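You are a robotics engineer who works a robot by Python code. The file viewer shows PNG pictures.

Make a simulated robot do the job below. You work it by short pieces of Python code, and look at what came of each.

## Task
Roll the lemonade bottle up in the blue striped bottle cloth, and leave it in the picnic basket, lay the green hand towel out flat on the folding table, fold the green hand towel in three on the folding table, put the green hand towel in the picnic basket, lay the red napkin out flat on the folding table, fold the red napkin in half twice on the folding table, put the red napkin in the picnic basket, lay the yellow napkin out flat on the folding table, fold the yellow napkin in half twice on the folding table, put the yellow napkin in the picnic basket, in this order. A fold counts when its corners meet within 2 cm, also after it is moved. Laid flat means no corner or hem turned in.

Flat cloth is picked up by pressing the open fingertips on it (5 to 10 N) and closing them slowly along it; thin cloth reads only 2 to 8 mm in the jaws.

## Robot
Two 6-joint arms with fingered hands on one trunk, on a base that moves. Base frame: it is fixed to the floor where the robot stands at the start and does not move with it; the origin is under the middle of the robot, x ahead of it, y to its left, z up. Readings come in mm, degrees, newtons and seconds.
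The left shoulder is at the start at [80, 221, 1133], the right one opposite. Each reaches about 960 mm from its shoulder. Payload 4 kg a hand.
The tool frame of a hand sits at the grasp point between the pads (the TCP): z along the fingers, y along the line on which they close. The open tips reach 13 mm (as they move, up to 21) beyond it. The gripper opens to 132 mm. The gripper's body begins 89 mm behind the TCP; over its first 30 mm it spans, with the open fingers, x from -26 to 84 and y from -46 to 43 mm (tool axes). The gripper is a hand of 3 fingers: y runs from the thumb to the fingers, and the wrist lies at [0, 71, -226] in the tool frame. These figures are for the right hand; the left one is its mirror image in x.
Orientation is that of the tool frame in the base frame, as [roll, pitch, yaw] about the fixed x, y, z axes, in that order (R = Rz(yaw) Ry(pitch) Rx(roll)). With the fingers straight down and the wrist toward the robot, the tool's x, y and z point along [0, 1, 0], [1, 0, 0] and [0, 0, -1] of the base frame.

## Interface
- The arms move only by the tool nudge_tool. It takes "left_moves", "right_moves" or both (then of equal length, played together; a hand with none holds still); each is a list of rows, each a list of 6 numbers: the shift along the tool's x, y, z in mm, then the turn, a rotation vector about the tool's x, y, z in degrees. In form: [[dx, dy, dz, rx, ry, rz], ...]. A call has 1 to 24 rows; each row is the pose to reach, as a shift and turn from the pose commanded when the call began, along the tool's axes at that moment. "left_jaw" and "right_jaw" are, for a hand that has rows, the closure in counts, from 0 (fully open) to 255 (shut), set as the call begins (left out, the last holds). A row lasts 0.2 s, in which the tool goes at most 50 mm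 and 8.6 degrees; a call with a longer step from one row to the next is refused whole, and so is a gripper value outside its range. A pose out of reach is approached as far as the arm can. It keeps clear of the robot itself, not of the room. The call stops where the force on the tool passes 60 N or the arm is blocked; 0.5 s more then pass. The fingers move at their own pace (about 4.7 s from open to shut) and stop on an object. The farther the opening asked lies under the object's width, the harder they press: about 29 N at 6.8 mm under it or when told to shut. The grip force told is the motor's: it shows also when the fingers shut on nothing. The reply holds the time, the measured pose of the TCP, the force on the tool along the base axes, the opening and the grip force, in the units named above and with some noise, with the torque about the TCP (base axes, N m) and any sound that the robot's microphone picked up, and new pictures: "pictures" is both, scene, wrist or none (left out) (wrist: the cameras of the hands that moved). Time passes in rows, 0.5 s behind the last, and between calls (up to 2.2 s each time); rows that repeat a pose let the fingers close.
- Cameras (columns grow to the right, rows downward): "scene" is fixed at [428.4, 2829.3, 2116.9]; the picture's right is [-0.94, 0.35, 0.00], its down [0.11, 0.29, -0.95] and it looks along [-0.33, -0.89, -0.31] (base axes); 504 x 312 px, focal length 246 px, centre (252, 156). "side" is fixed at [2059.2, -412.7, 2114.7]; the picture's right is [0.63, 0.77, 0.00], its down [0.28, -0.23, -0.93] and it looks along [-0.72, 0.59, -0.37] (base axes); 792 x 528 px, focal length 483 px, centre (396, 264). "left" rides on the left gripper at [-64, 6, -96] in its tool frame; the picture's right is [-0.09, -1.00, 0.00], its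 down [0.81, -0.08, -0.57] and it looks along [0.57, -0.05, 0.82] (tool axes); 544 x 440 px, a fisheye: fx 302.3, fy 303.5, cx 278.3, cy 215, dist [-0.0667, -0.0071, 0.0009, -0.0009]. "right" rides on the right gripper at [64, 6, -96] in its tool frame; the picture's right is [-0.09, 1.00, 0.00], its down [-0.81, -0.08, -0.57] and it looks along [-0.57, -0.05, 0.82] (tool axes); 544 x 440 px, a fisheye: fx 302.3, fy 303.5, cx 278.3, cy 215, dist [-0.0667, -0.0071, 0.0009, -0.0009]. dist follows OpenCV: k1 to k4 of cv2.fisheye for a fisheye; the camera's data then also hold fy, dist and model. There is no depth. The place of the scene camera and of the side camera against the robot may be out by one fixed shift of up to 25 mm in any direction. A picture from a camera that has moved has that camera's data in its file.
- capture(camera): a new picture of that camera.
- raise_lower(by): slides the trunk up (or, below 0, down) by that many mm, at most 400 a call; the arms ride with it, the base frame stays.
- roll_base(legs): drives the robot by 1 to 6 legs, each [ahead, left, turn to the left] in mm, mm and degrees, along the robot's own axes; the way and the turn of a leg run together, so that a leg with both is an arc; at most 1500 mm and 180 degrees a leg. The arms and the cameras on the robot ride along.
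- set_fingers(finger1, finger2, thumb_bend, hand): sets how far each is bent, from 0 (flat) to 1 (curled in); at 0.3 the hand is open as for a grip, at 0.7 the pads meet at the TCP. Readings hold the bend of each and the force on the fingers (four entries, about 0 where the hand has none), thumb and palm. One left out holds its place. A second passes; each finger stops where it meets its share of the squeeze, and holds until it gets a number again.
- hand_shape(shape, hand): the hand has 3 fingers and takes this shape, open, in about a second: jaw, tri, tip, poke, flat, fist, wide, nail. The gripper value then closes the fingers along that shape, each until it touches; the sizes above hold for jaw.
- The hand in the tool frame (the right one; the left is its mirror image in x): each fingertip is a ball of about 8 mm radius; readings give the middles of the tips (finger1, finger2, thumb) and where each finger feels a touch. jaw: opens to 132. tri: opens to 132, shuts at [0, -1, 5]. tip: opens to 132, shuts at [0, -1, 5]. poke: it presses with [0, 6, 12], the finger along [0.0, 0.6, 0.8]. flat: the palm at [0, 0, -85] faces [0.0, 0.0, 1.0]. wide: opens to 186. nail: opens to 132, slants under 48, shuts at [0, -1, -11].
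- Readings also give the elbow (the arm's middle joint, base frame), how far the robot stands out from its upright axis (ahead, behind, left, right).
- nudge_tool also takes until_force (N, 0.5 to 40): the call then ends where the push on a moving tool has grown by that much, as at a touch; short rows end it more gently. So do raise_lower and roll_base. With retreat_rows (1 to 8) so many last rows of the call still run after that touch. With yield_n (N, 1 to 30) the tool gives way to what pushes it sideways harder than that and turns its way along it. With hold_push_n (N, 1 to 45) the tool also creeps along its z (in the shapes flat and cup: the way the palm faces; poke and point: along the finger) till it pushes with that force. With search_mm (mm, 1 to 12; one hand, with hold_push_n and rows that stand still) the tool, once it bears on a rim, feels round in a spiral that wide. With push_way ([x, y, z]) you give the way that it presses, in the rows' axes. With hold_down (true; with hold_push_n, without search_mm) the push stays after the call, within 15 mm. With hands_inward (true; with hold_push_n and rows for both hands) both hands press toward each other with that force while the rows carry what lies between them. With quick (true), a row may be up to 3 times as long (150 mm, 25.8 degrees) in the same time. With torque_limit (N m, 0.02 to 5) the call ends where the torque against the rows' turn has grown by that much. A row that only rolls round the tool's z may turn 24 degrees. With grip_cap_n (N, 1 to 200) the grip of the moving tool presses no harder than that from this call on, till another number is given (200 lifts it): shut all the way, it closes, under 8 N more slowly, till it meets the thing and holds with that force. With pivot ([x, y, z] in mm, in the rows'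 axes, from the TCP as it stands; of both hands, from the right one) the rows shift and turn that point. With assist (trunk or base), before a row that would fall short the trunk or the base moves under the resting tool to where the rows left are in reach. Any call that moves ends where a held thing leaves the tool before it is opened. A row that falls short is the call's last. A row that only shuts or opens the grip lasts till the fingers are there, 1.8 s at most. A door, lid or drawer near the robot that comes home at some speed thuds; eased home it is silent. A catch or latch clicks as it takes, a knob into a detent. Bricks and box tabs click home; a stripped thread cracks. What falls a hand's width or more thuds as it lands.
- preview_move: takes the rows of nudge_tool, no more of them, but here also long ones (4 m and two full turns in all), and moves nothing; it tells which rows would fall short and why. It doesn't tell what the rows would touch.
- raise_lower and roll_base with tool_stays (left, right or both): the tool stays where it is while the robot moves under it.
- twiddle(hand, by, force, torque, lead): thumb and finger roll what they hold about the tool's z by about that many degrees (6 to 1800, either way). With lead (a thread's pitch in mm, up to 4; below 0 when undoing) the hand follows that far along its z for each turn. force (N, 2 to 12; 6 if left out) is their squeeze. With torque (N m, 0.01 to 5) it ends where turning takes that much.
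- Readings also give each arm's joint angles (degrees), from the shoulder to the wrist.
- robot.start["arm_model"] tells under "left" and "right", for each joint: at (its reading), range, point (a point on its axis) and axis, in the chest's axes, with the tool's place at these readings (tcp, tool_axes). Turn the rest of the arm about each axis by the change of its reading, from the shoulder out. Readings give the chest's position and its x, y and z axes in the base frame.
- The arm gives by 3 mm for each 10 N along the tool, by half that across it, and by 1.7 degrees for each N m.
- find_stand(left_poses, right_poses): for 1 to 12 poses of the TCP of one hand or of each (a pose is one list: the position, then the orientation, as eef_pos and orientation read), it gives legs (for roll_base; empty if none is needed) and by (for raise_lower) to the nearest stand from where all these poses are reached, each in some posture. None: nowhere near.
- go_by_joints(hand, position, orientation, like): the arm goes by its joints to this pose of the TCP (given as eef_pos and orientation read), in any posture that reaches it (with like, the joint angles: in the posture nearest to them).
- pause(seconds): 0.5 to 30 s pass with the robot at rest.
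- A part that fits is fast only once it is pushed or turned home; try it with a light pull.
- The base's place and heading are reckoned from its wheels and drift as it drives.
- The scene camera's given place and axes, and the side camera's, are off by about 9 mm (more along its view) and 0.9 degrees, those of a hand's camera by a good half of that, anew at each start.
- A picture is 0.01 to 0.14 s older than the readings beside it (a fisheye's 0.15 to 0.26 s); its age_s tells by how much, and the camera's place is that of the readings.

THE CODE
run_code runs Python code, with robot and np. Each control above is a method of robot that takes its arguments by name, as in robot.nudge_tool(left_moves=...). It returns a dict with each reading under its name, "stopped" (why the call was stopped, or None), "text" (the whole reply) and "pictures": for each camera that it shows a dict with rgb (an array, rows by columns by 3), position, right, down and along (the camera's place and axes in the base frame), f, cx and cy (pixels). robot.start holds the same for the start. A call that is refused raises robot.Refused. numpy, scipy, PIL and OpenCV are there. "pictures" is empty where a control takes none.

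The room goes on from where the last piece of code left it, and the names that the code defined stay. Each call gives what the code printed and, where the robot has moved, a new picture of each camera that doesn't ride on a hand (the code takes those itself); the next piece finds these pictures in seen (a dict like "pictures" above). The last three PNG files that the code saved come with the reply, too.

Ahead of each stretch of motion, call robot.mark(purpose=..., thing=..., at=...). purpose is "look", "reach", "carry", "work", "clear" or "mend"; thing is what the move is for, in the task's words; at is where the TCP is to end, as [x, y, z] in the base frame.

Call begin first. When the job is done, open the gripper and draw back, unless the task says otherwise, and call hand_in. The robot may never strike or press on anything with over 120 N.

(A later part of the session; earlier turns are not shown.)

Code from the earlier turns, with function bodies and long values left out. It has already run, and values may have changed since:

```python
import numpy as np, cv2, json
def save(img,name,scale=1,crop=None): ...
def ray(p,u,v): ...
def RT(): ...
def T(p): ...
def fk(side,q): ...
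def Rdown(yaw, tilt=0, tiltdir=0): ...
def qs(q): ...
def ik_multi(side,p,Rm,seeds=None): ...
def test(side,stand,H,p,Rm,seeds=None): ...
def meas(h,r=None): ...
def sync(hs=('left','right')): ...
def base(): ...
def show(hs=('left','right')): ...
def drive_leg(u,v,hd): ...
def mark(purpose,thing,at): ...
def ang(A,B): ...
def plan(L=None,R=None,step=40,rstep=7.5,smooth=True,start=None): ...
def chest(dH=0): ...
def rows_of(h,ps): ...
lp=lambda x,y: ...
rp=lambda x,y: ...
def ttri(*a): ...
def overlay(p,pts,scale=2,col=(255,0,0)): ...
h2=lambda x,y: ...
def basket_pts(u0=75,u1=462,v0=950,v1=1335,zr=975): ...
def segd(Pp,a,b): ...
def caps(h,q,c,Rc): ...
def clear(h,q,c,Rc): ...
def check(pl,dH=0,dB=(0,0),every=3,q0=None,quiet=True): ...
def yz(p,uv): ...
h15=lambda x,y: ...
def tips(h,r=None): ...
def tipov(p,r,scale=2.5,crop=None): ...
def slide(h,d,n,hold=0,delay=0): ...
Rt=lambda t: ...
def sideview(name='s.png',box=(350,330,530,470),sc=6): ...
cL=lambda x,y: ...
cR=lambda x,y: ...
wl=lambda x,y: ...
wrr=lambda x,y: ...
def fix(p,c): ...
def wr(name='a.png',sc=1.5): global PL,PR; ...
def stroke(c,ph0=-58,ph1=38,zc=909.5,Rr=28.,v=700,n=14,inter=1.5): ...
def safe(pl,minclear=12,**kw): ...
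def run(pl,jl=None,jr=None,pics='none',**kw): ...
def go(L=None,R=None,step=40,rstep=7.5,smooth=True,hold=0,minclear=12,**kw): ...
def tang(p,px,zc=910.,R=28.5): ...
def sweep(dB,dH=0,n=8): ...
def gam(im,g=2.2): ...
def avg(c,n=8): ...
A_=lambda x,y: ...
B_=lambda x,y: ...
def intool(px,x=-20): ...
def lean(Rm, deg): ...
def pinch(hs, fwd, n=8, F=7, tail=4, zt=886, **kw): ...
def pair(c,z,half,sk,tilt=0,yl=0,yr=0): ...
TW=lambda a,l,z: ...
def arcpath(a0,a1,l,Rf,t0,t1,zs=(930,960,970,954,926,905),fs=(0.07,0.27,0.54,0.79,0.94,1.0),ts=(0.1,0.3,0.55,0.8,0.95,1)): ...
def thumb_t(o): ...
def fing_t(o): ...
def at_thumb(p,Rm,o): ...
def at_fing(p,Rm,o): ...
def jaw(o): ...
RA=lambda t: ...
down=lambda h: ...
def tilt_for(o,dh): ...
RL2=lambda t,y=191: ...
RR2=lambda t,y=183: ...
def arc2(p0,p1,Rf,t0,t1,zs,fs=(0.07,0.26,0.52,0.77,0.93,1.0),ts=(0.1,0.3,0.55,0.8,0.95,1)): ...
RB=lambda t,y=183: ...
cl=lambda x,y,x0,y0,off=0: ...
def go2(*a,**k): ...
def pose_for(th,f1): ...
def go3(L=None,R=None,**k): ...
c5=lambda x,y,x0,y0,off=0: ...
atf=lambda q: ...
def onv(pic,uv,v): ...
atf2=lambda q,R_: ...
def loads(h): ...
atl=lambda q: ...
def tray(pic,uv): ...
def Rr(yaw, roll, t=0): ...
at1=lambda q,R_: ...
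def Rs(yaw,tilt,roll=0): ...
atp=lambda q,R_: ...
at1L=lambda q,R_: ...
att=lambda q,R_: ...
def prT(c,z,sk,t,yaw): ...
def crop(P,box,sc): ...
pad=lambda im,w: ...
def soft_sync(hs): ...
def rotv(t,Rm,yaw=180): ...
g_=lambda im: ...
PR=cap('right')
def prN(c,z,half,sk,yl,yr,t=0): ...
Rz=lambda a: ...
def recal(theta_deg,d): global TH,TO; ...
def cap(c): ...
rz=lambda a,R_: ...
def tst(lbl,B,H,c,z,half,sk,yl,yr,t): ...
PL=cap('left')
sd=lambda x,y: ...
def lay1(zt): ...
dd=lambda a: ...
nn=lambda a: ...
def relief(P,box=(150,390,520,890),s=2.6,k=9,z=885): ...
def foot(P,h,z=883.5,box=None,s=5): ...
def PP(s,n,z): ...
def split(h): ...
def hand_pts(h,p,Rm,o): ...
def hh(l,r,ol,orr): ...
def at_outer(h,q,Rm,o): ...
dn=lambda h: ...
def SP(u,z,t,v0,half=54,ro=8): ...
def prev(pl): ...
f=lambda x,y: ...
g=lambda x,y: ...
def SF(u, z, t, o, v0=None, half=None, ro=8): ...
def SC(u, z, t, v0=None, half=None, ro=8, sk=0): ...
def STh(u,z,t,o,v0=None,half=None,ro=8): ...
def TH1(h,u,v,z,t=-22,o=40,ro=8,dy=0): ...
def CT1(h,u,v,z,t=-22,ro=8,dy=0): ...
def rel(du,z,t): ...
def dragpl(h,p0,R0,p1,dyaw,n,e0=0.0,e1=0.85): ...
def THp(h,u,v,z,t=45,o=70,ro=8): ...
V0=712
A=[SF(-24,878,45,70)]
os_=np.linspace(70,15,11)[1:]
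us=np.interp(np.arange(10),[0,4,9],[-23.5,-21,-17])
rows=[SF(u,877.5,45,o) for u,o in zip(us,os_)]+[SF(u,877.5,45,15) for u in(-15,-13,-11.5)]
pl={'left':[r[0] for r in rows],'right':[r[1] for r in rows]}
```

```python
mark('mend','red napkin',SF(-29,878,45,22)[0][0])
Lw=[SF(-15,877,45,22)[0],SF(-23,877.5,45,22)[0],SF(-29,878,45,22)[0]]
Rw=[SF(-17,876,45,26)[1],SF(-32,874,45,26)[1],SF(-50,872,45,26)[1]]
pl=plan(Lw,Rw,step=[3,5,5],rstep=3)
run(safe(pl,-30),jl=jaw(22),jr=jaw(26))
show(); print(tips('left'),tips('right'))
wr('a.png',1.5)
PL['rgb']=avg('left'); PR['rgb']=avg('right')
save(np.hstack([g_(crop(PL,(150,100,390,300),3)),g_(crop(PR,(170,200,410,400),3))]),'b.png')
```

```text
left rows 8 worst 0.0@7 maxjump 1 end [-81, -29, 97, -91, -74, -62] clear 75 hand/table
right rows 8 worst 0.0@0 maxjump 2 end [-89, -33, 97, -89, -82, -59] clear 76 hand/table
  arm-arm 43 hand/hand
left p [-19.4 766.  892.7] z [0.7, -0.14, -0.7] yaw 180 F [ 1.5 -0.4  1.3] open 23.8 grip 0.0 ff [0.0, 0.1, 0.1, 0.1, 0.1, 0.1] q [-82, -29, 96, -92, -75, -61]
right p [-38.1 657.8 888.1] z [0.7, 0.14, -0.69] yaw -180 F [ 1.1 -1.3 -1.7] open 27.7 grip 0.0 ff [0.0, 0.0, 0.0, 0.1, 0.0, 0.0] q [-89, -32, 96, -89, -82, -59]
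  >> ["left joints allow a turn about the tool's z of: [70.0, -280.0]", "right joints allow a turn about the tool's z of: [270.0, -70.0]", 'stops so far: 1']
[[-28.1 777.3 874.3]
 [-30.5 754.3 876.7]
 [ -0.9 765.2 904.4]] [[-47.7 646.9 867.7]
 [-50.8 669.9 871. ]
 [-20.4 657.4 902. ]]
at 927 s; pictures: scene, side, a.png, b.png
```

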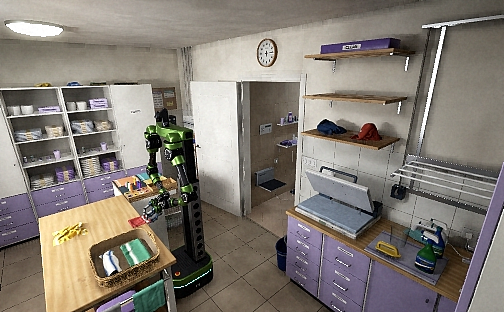

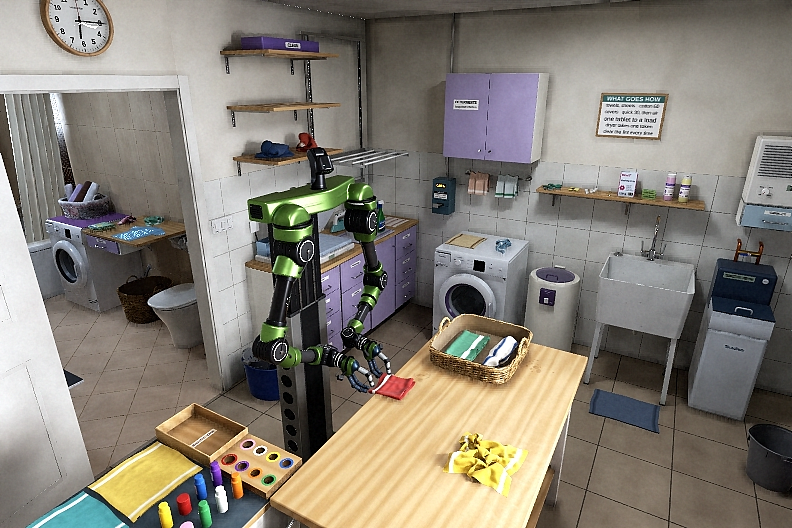

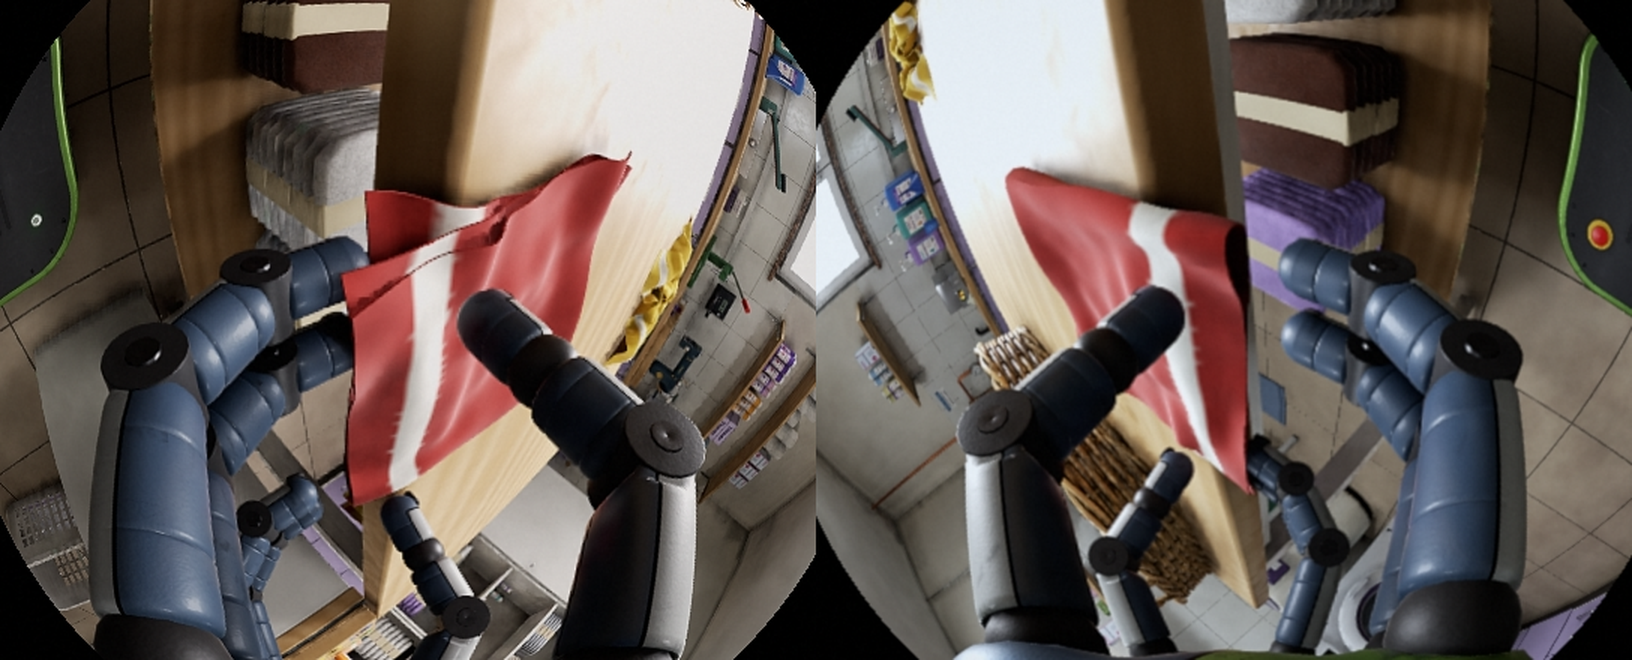

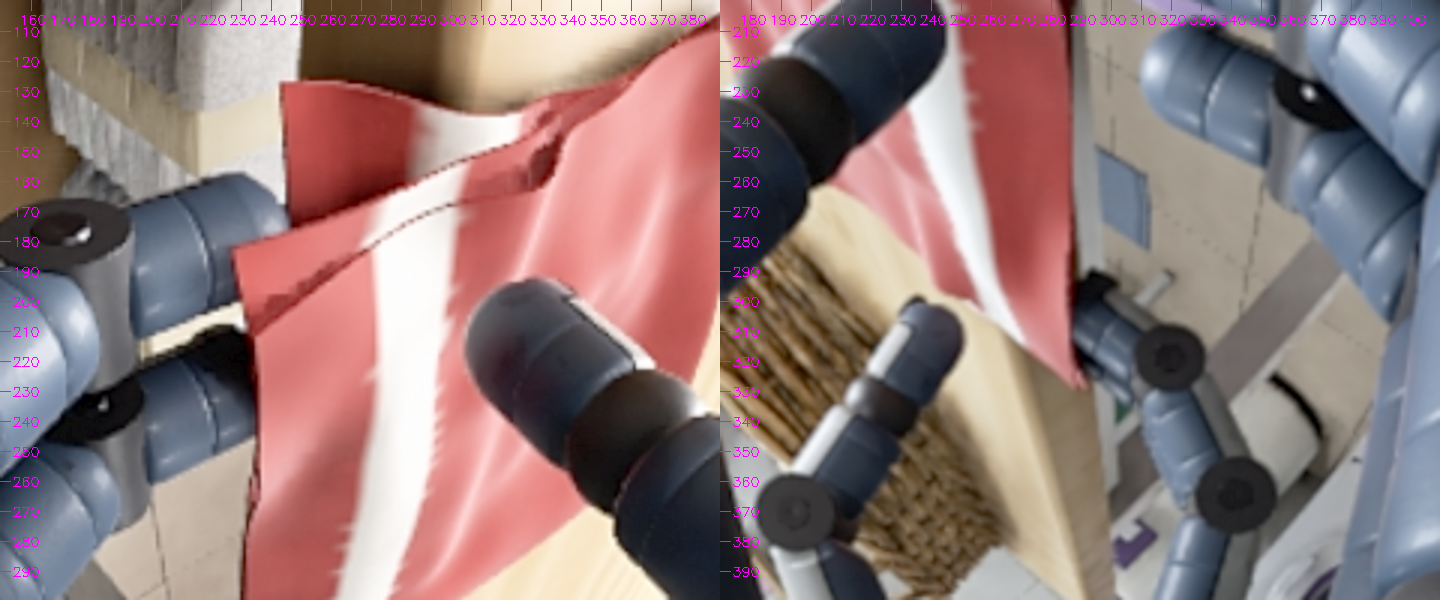

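```python
print('3rd',ttri((PL,(227,182)),(PR,(292,329))),'top',ttri((PL,(232,213)),(PR,(288,327))))
o_,d_=ray(PL,244,127); o_=T(o_); d_=np.array(d_)@RT(); print('2nd',[np.round(o_+d_*(uu-o_[0])/d_[0],1).tolist() for uu in(-12,-15,-18,-21)])
Pa=PL
Lw=[SF(-26.5,884,45,22)[0],SF(-21,890.5,45,22)[0],SF(-16,893,45,22)[0]]
pl=plan(Lw,None,step=3,rstep=3)
run(safe(pl,-30))
show(('left',)); print(tips('left'))
wr('a.png',1.5)
PL['rgb']=avg('left'); PR['rgb']=avg('right')
save(np.hstack([g_(crop(PL,(150,100,390,300),3)),g_(crop(PR,(170,200,410,400),3))]),'b.png')
```

```text
3rd (array([-35. , 782. , 884.4]), array([0.8, 0.8])) top (array([-35.7, 771. , 888.3]), array([0.9, 0.9]))
2nd [[-12.0, 787.0, 863.2], [-15.0, 789.4, 866.8], [-18.0, 791.8, 870.3], [-21.0, 794.2, 873.9]]
left rows 7 worst 0.0@5 maxjump 1 end [-77, -30, 100, -92, -70, -64] clear 87 hand/table
  arm-arm 46 hand/hand
left p [ -6.4 765.9 907.7] z [0.7, -0.14, -0.7] yaw -180 F [ 1.5 -0.1  1.5] open 23.8 grip 0.1 ff [0.0, 0.1, 0.0, 0.0, 0.0, 0.0] q [-77, -30, 100, -93, -70, -64]
  >> ["left joints allow a turn about the tool's z of: [60.0, -280.0]", 'stops so far: 1']
[[-15.1 777.3 889.3]
 [-17.5 754.2 891.7]
 [ 12.2 765.1 919.4]]
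at 928 s; pictures: scene, side, a.png, b.png
```

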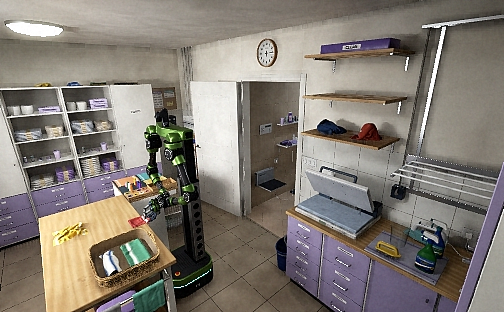

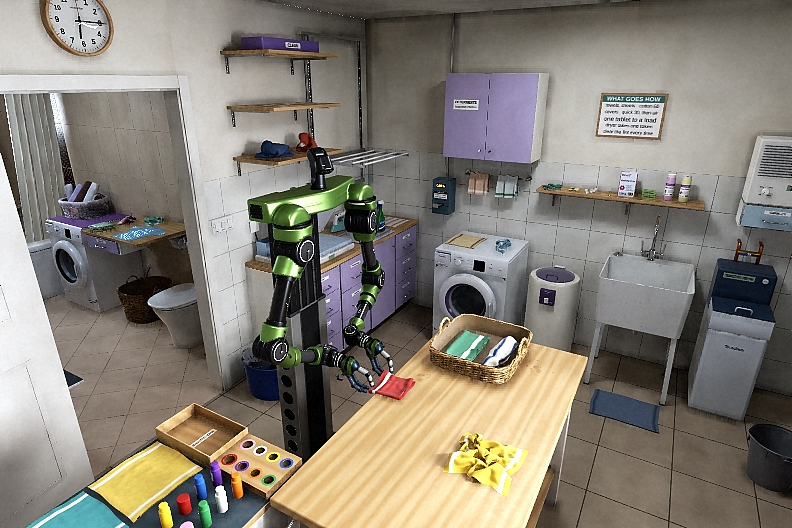

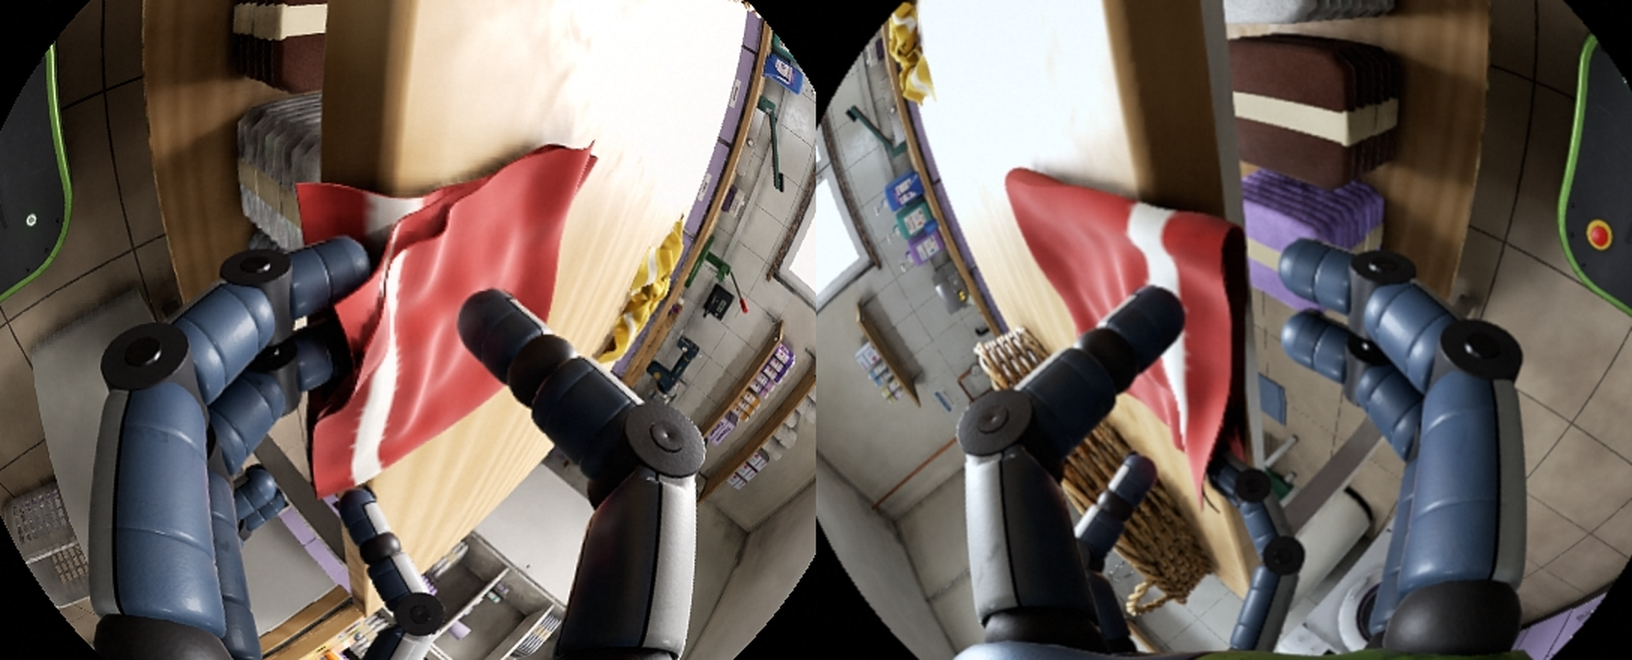

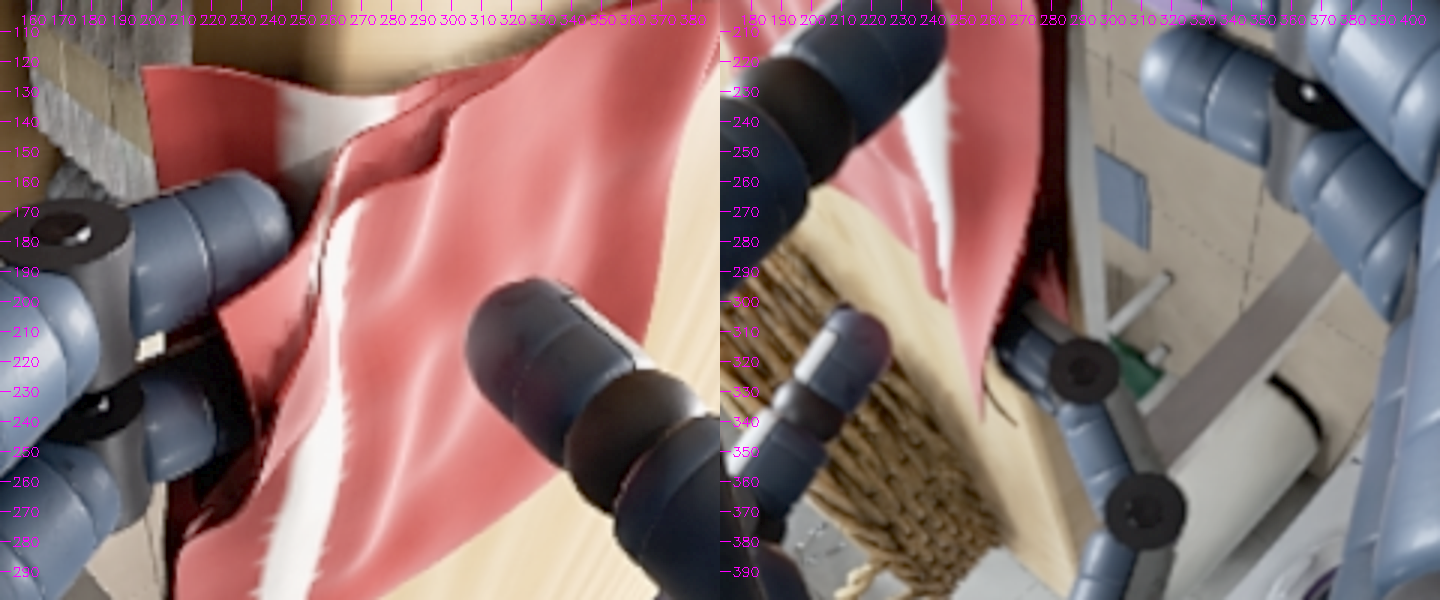

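```python
print('2nd',ttri((Pa,(244,127)),(PL,(196.5,121.5))))
print('3rd',ttri((PL,(222,204)),(PR,(268,341))),'top',ttri((PL,(236,238)),(PR,(257,339))))
os_=[18,12,6,0,-5,-5,-5,-5]
rows=[SF(-16,893,45,o)[0] for o in os_]
mark('mend','red napkin',SF(-11.5,887,45,-5,V0+14)[0][0])
run(safe({'left':rows},-30),jl=255)
show(('left',)); Pb=cap('left')
p,Rm=SF(-11.5,887,45,-5,V0+14)[0]
go3([(p,Rz(np.radians(-4))@Rm)],None,step=2.5,minclear=-30)
show(('left',)); print(tips('left'))
wr('a.png',1.5)
PL['rgb']=avg('left'); PR['rgb']=avg('right')
save(np.hstack([g_(crop(Pb,(170,90,410,290),3)),g_(crop(PL,(170,90,410,290),3))]),'b.png')
```

```text
2nd (array([-14.4, 789.1, 866.1]), array([0.2, 0.2]))
3rd (array([-29.1, 779.7, 904.5]), array([0.3, 0.3])) top (array([-27.4, 767.7, 910.8]), array([0.2, 0.2]))
left rows 8 worst 0.0@1 maxjump 1 end [-80, -30, 98, -92, -73, -63] clear 87 hand/table
  arm-arm 47 hand/hand
left p [-15.8 766.5 898.1] z [0.7, -0.14, -0.7] yaw -180 F [1.6 0.3 1.6] open 0.0 grip 13.9 ff [0.0, 0.0, 0.1, 0.0, 0.1, 0.1] q [-80, -30, 98, -92, -74, -62]
  >> ["left joints allow a turn about the tool's z of: [70.0, -280.0]", 'stops so far: 1']
left rows 7 worst 0.0@3 maxjump 1 end [-75, -33, 98, -97, -65, -59] clear 78 hand/table
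  arm-arm 50 hand/hand
left p [-11.5 780.5 892.3] z [0.69, -0.19, -0.7] yaw 176 F [ 1.  -0.1  2.1] open 0.0 grip 13.7 ff [0.0, 0.0, 0.0, 0.0, 0.0, 0.0] q [-75, -33, 98, -97, -65, -59]
  >> ["left joints allow a turn about the tool's z of: [40.0, -290.0]", 'stops so far: 1']
[[ -8.4 791.4 883.9]
 [-11.2 767.5 885.9]
 [ -2.7 779.5 894.4]]
at 933 s; pictures: scene, side, a.png, b.png
```

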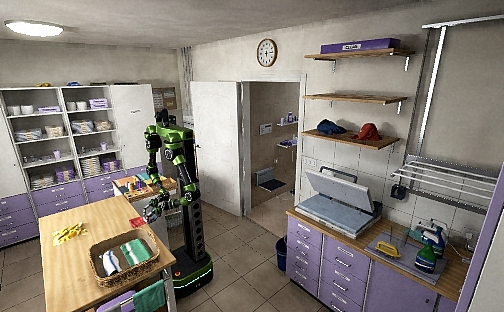

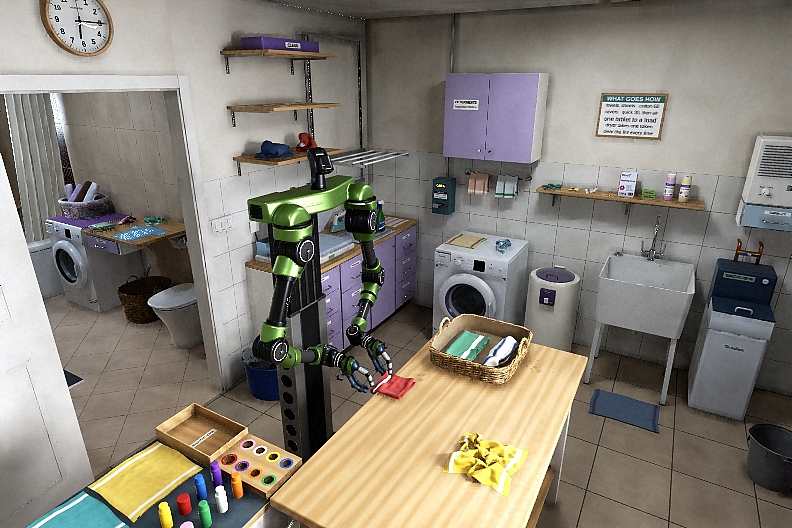

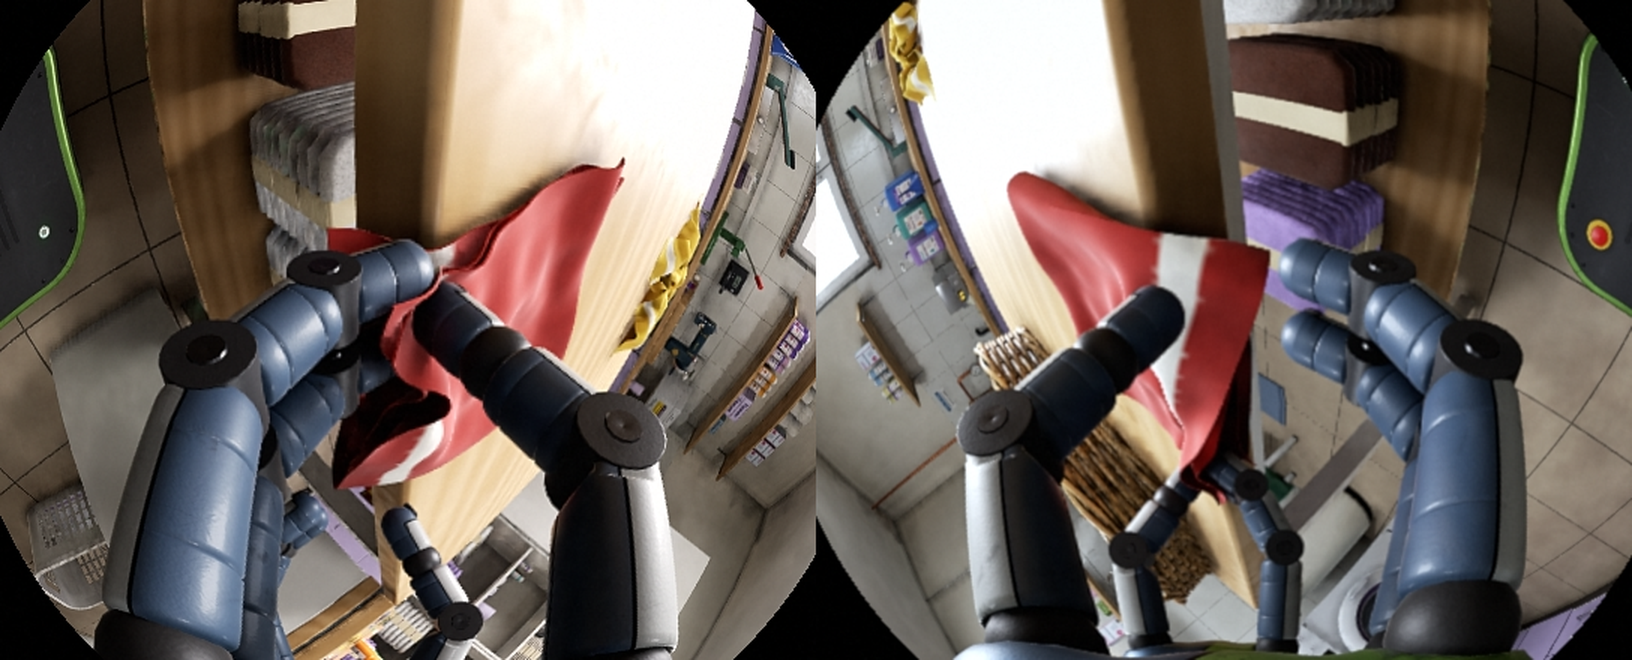

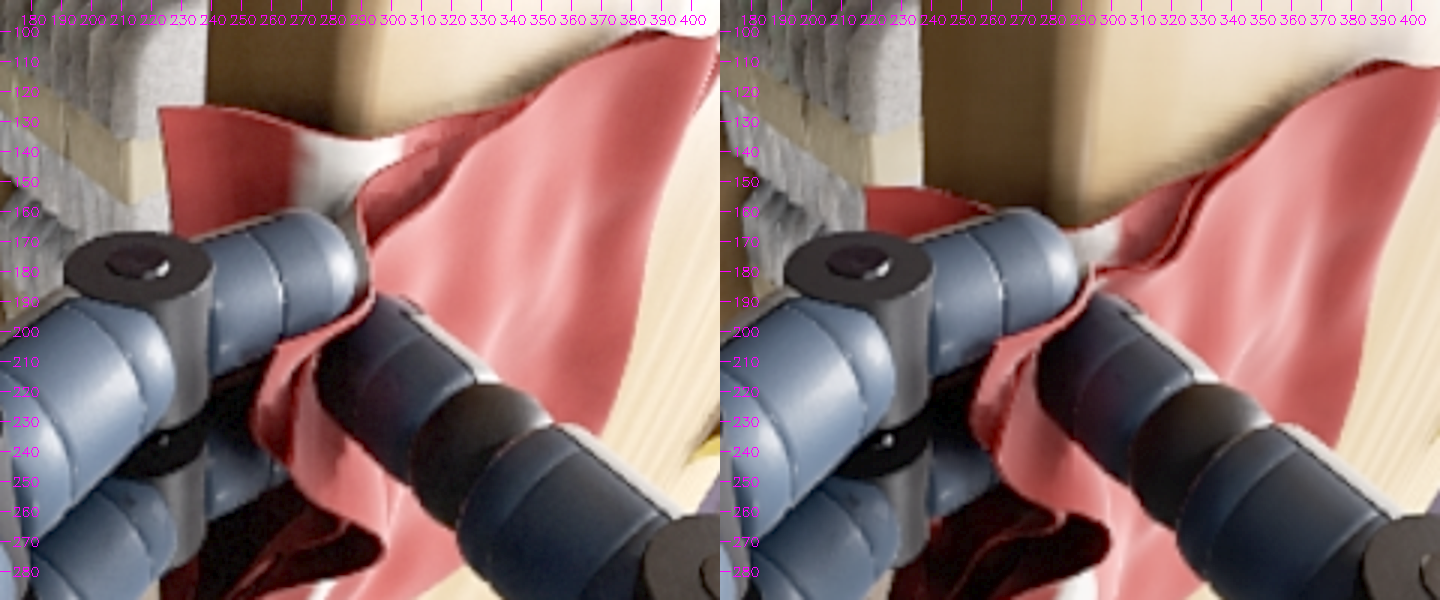

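```python
print('2nd',ttri((Pb,(222.5,125.5)),(PL,(218,152))))
def SFl(u,z,o,v0,t=45,dy=0):
    p,Rm=SF(u,z,t,o,v0)[0]; return (p,Rz(np.radians(dy))@Rm)
rows=[SFl(-11.5,886.5,o,V0+14,dy=-4) for o in(-2,3,9,15,22,22)]
mark('clear','red napkin',SF(-45,870,45,22,V0+8)[0][0])
run(safe({'left':rows},-30),jl=jaw(22))
go([SFl(-26,884,22,V0+14,dy=-3),SFl(-38,879,22,V0+12,dy=-1),SFl(-46,870,22,V0+8)],None,step=5,minclear=-30)
show(('left',)); print(tips('left'))
wr('a.png',1.5)
PL['rgb']=avg('left'); PR['rgb']=avg('right')
save(np.hstack([g_(crop(PL,(220,100,380,240),5)),g_(crop(PR,(230,260,340,400),5))]),'b.png')
```

```text
2nd (array([  0.9, 773.5, 838.1]), array([1.4, 1.4]))
left rows 6 worst 0.0@0 maxjump 1 end [-70, -33, 100, -98, -61, -61] clear 78 hand/table
  arm-arm 67 hand/hand
left rows 9 worst 0.0@4 maxjump 3 end [-88, -30, 95, -89, -80, -60] clear 82 hand/table
  arm-arm 52 hand/hand
left p [-36.4 774.5 885.3] z [0.7, -0.15, -0.7] yaw 180 F [ 1.6 -0.   1.5] open 24.0 grip 0.1 ff [0.0, 0.1, 0.0, 0.0, 0.1, 0.0] q [-88, -30, 95, -89, -81, -59]
  >> ["left joints allow a turn about the tool's z of: [70.0, -270.0]", 'stops so far: 1']
[[-45.6 786.5 866.5]
 [-47.7 762.5 869.6]
 [-19.  774.  897.4]]
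at 937 s; pictures: scene, side, a.png, b.png
```

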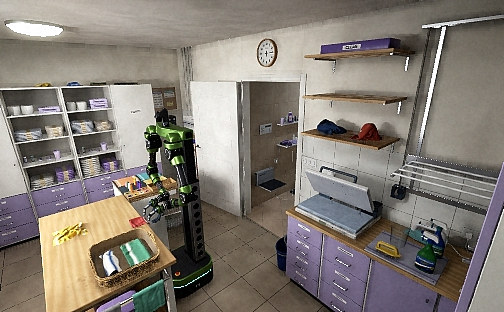

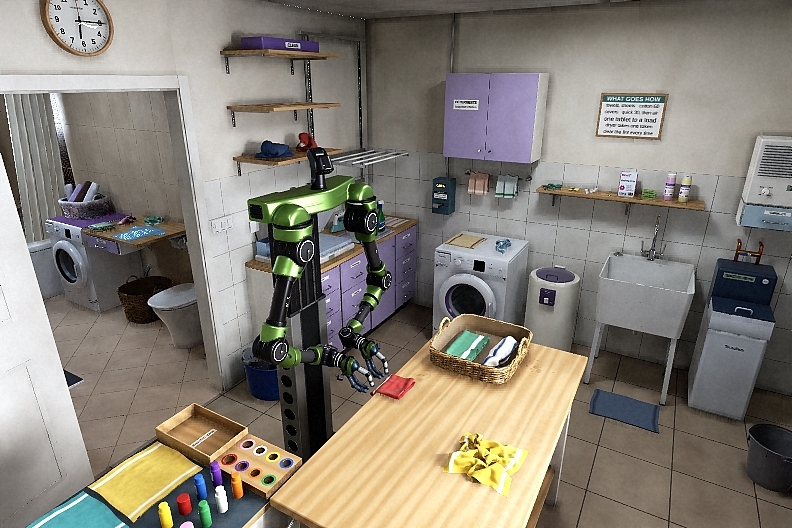

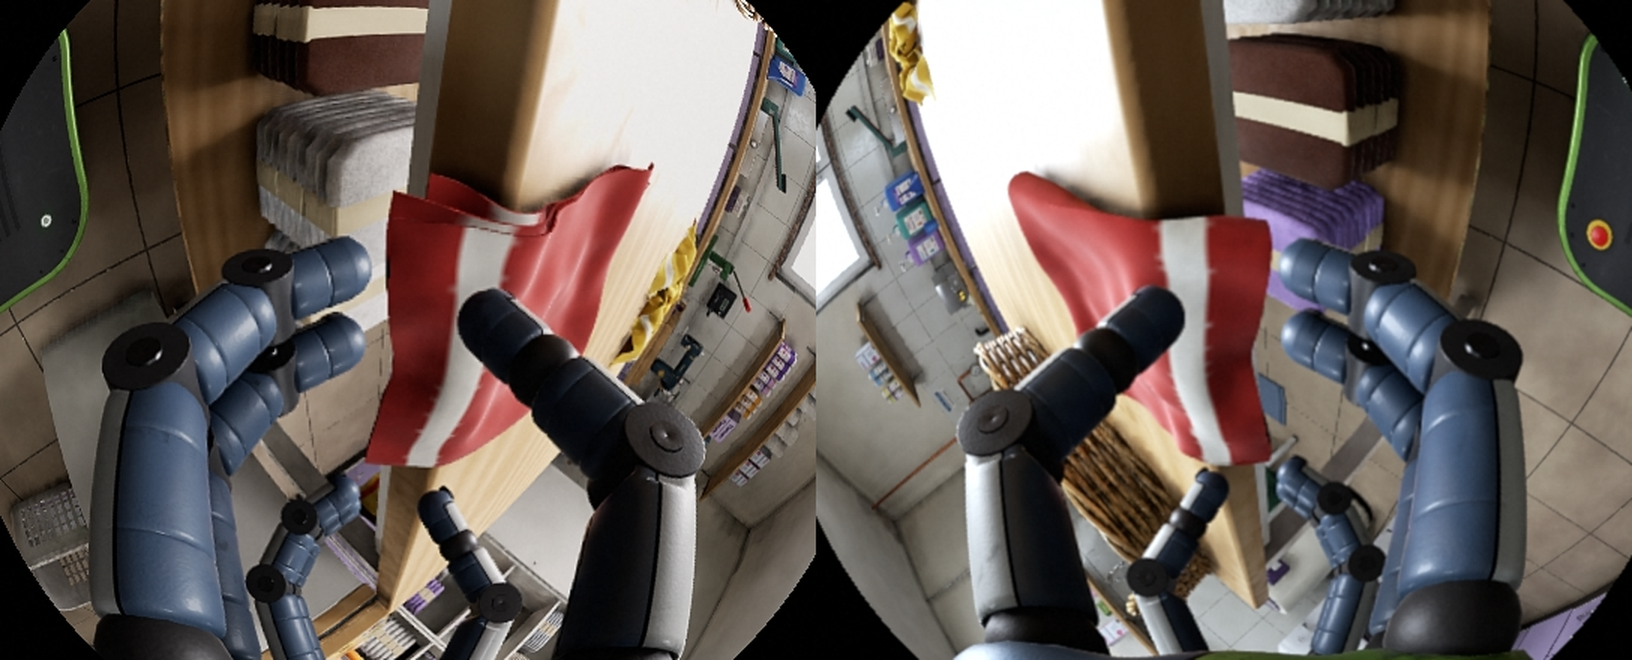

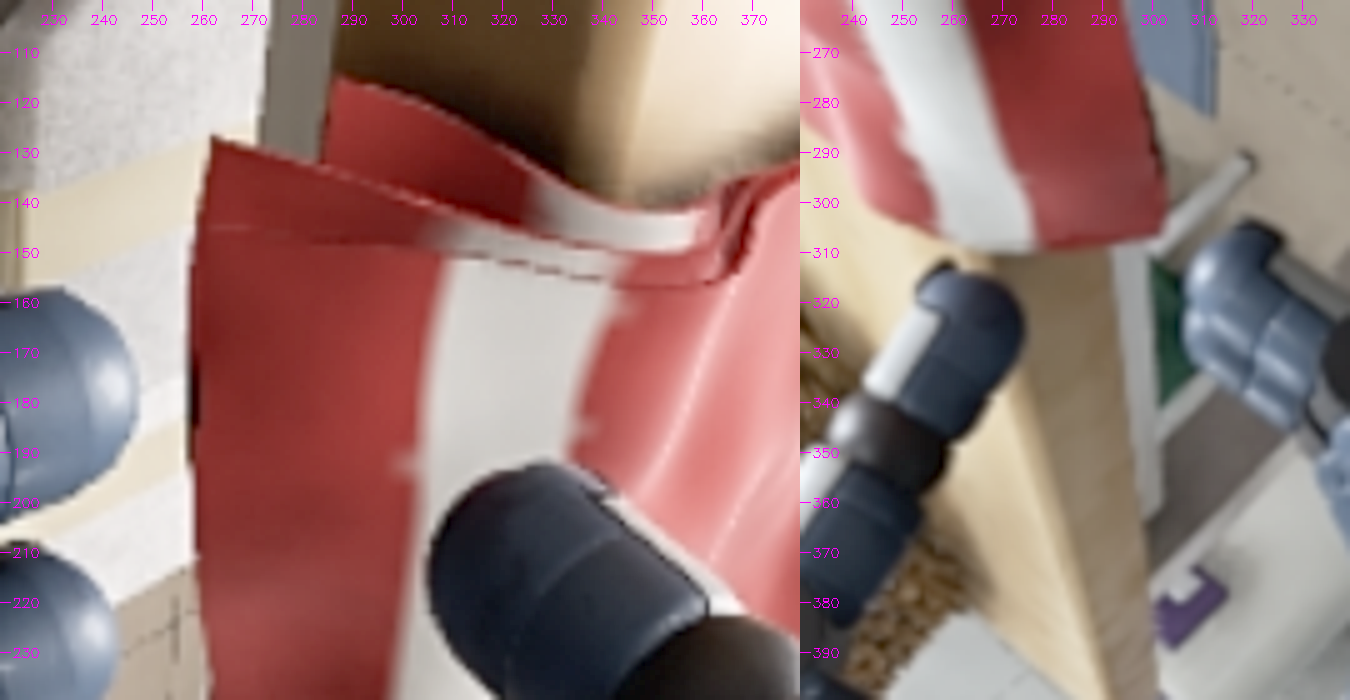

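```python
print('3rd',ttri((PL,(262,127)),(PR,(303,305))),'top',ttri((PL,(259,145)),(PR,(302,307))))
for nm,px in [('top',(259,145)),('3rd',(262,127)),('2nd',(286,114))]:
    o_,d_=ray(PL,*px); o_=T(o_); d_=np.array(d_)@RT(); print(nm,[np.round(o_+d_*(uu-o_[0])/d_[0],1).tolist() for uu in(-10,-13,-16,-19,-22,-25)])
print('loop',ttri((PL,f(366,462)),(PR,g(1269,220))))
print('stripe top',ttri((PL,(309,150.5)),(PR,(276,309))),ttri((PL,(343,155.5)),(PR,(258,307))))
print('far: ',ttri((PL,f(653,163)),(PR,g(1078,330))))
save(np.hstack([g_(crop(PL,(340,90,460,180),6)),g_(crop(PR,(120,100,240,190),6))]),'b.png')
```

```text
3rd (array([-21.6, 794.7, 858.9]), array([0.2, 0.2])) top (array([-25. , 788.7, 862.7]), array([0.9, 0.9]))
top [[-10.0, 775.3, 845.6], [-13.0, 777.8, 848.8], [-16.0, 780.4, 851.9], [-19.0, 783.0, 855.0], [-22.0, 785.5, 858.2], [-25.0, 788.1, 861.3]]
3rd [[-10.0, 786.0, 846.6], [-13.0, 788.2, 849.7], [-16.0, 790.4, 852.8], [-19.0, 792.6, 855.9], [-22.0, 794.8, 859.0], [-25.0, 797.1, 862.1]]
2nd [[-10.0, 798.8, 860.6], [-13.0, 800.6, 863.3], [-16.0, 802.4, 865.9], [-19.0, 804.1, 868.6], [-22.0, 805.9, 871.2], [-25.0, 807.7, 873.8]]
loop (array([-25.8, 647. , 858.3]), array([0., 0.]))
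stripe top (array([-10.6, 788.7, 877.7]), array([0.8, 0.8])) (array([  1.2, 787.5, 887. ]), array([0.2, 0.2]))
far:  (array([146.4, 787.1, 882.8]), array([2.2, 2.2]))
at 937 s; pictures: b.png
```

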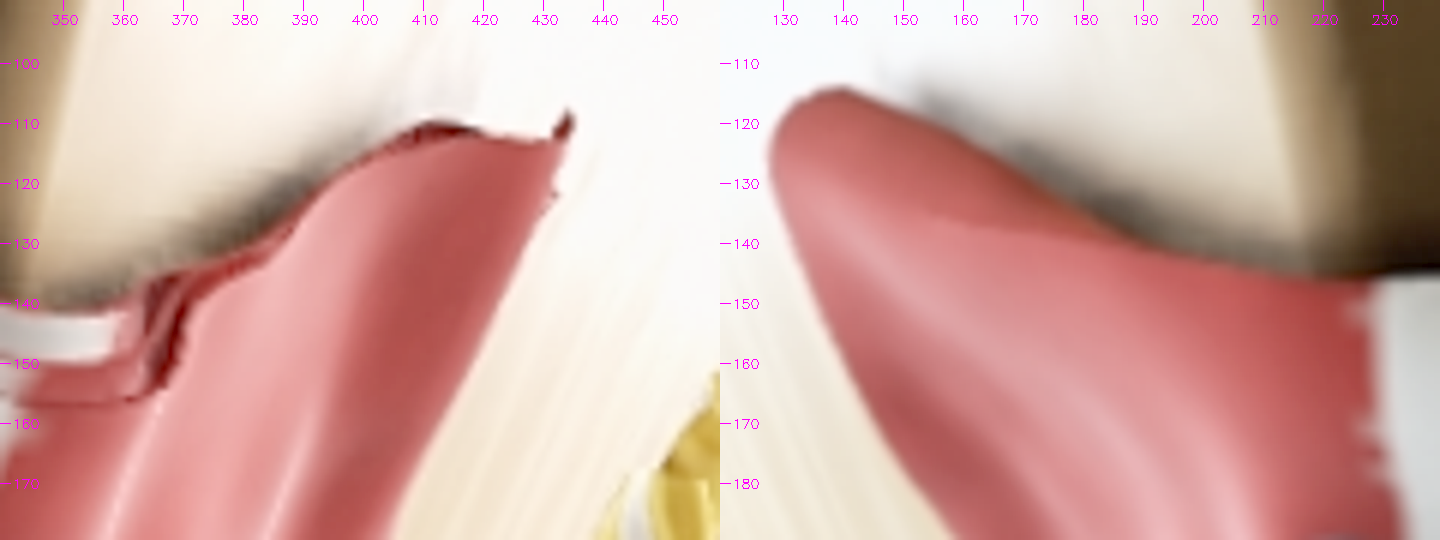

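```python
V0=719.5; HF=52.5; t_=55; o=60
A=[SF(-40,850,50,45),SF(-30,842,t_,o),SF(-10,842,t_,o),SF(-9.8,849,t_,o),SF(-10,856,t_,o),SF(-14,863,t_,o),SF(-17.5,871,t_,o),SF(-18.5,878,t_,o),SF(-17.5,885,t_,o),SF(-14.5,891.5,t_,o)]
pl=plan([w[0] for w in A],[w[1] for w in A],step=[6,4,8,5,4,4,4,4,4,4],rstep=3)
safe(pl,-30); prev(pl)
print([np.round(pl['left'][i][0]+pl['left'][i][1]@thumb_t(min(60,24+5.6*(i+1)))).tolist() for i in range(12)])
```

```text
left rows 22 worst 0.0@16 maxjump 4 end [-78, -30, 95, -102, -76, -59] clear 52 hand/table
right rows 22 worst 0.0@12 maxjump 4 end [-78, -31, 96, -103, -76, -58] clear 52 hand/table
  arm-arm 42 hand/hand
every row is in reach
left fingertips at the last pose, as now bent (base frame): [[640.0, 741.0, 904.0], [647.0, 718.0, 906.0], [664.0, 739.0, 938.0]]
right fingertips at the last pose, as now bent (base frame): [[690.0, 622.0, 902.0], [678.0, 643.0, 904.0], [706.0, 642.0, 939.0]]
[[-15.0, 773.0, 897.0], [-10.0, 772.0, 896.0], [-5.0, 772.0, 896.0], [-0.0, 772.0, 898.0], [4.0, 772.0, 901.0], [9.0, 772.0, 904.0], [15.0, 772.0, 905.0], [25.0, 772.0, 905.0], [32.0, 772.0, 905.0], [33.0, 772.0, 908.0], [33.0, 772.0, 914.0], [33.0, 772.0, 918.0]]
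at 937 s; pictures: scene, side
```

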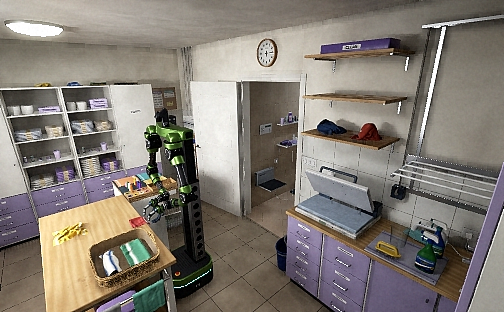

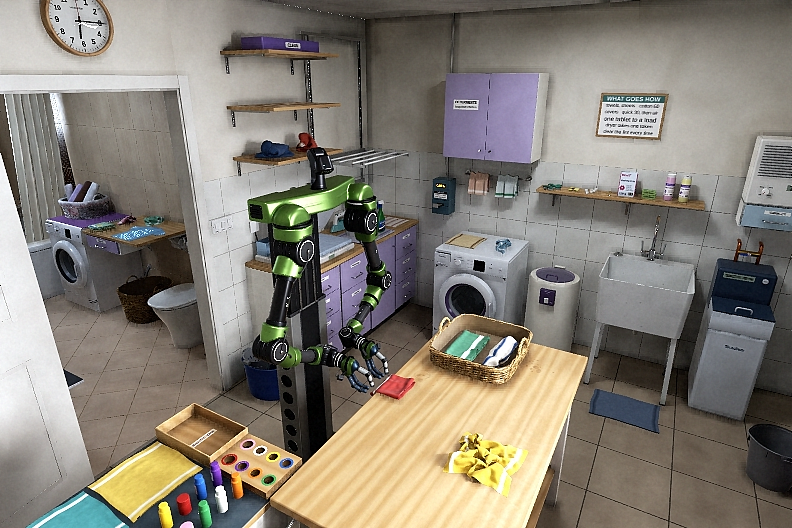

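```python
A[0]=SF(-46,853,50,45); A[1]=SF(-38,843,t_,o)
pl=plan([w[0] for w in A],[w[1] for w in A],step=[2.5,2.5,9,5,4,4,4,4,4,4],rstep=1.6)
safe(pl,-30)
mark('reach','red napkin',SF(-4,893,50,0)[0][0])
run(pl,jl=jaw(o),jr=jaw(o))
show(); print(tips('left'),tips('right'))
wr('a.png',1.5)
PL['rgb']=avg('left'); PR['rgb']=avg('right')
save(np.hstack([g_(crop(PL,(110,100,350,300),3)),g_(crop(PR,(210,100,450,300),3))]),'b.png')
```

```text
left rows 27 worst 0.0@17 maxjump 5 end [-78, -30, 95, -102, -76, -59] clear 52 hand/table
right rows 27 worst 0.0@17 maxjump 5 end [-78, -31, 96, -103, -76, -58] clear 52 hand/table
  arm-arm 42 hand/hand
left p [  2.8 773.3 923.5] z [0.81, -0.15, -0.57] yaw 180 F [1.6 0.1 1.2] open 59.8 grip 0.1 ff [0.0, 0.0, 0.0, 0.1, 0.0, 0.0] q [-78, -30, 95, -103, -76, -58]
right p [  3.1 665.6 923.1] z [0.81, 0.14, -0.57] yaw 180 F [ 0.5 -0.4 -2.4] open 59.8 grip 0.0 ff [0.0, 0.0, 0.0, 0.0, 0.0, 0.0] q [-78, -31, 95, -103, -76, -57]
  >> ["left joints allow a turn about the tool's z of: [70.0, -270.0]", "right joints allow a turn about the tool's z of: [270.0, -60.0]", 'stops so far: 1']
[[-13.1 784.3 888.9]
 [-15.6 760.6 891. ]
 [ 28.6 772.8 953.3]] [[-13.4 654.7 888.1]
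 [-15.  677.8 890.9]
 [ 28.4 665.8 952.5]]
at 943 s; pictures: scene, side, a.png, b.png
```

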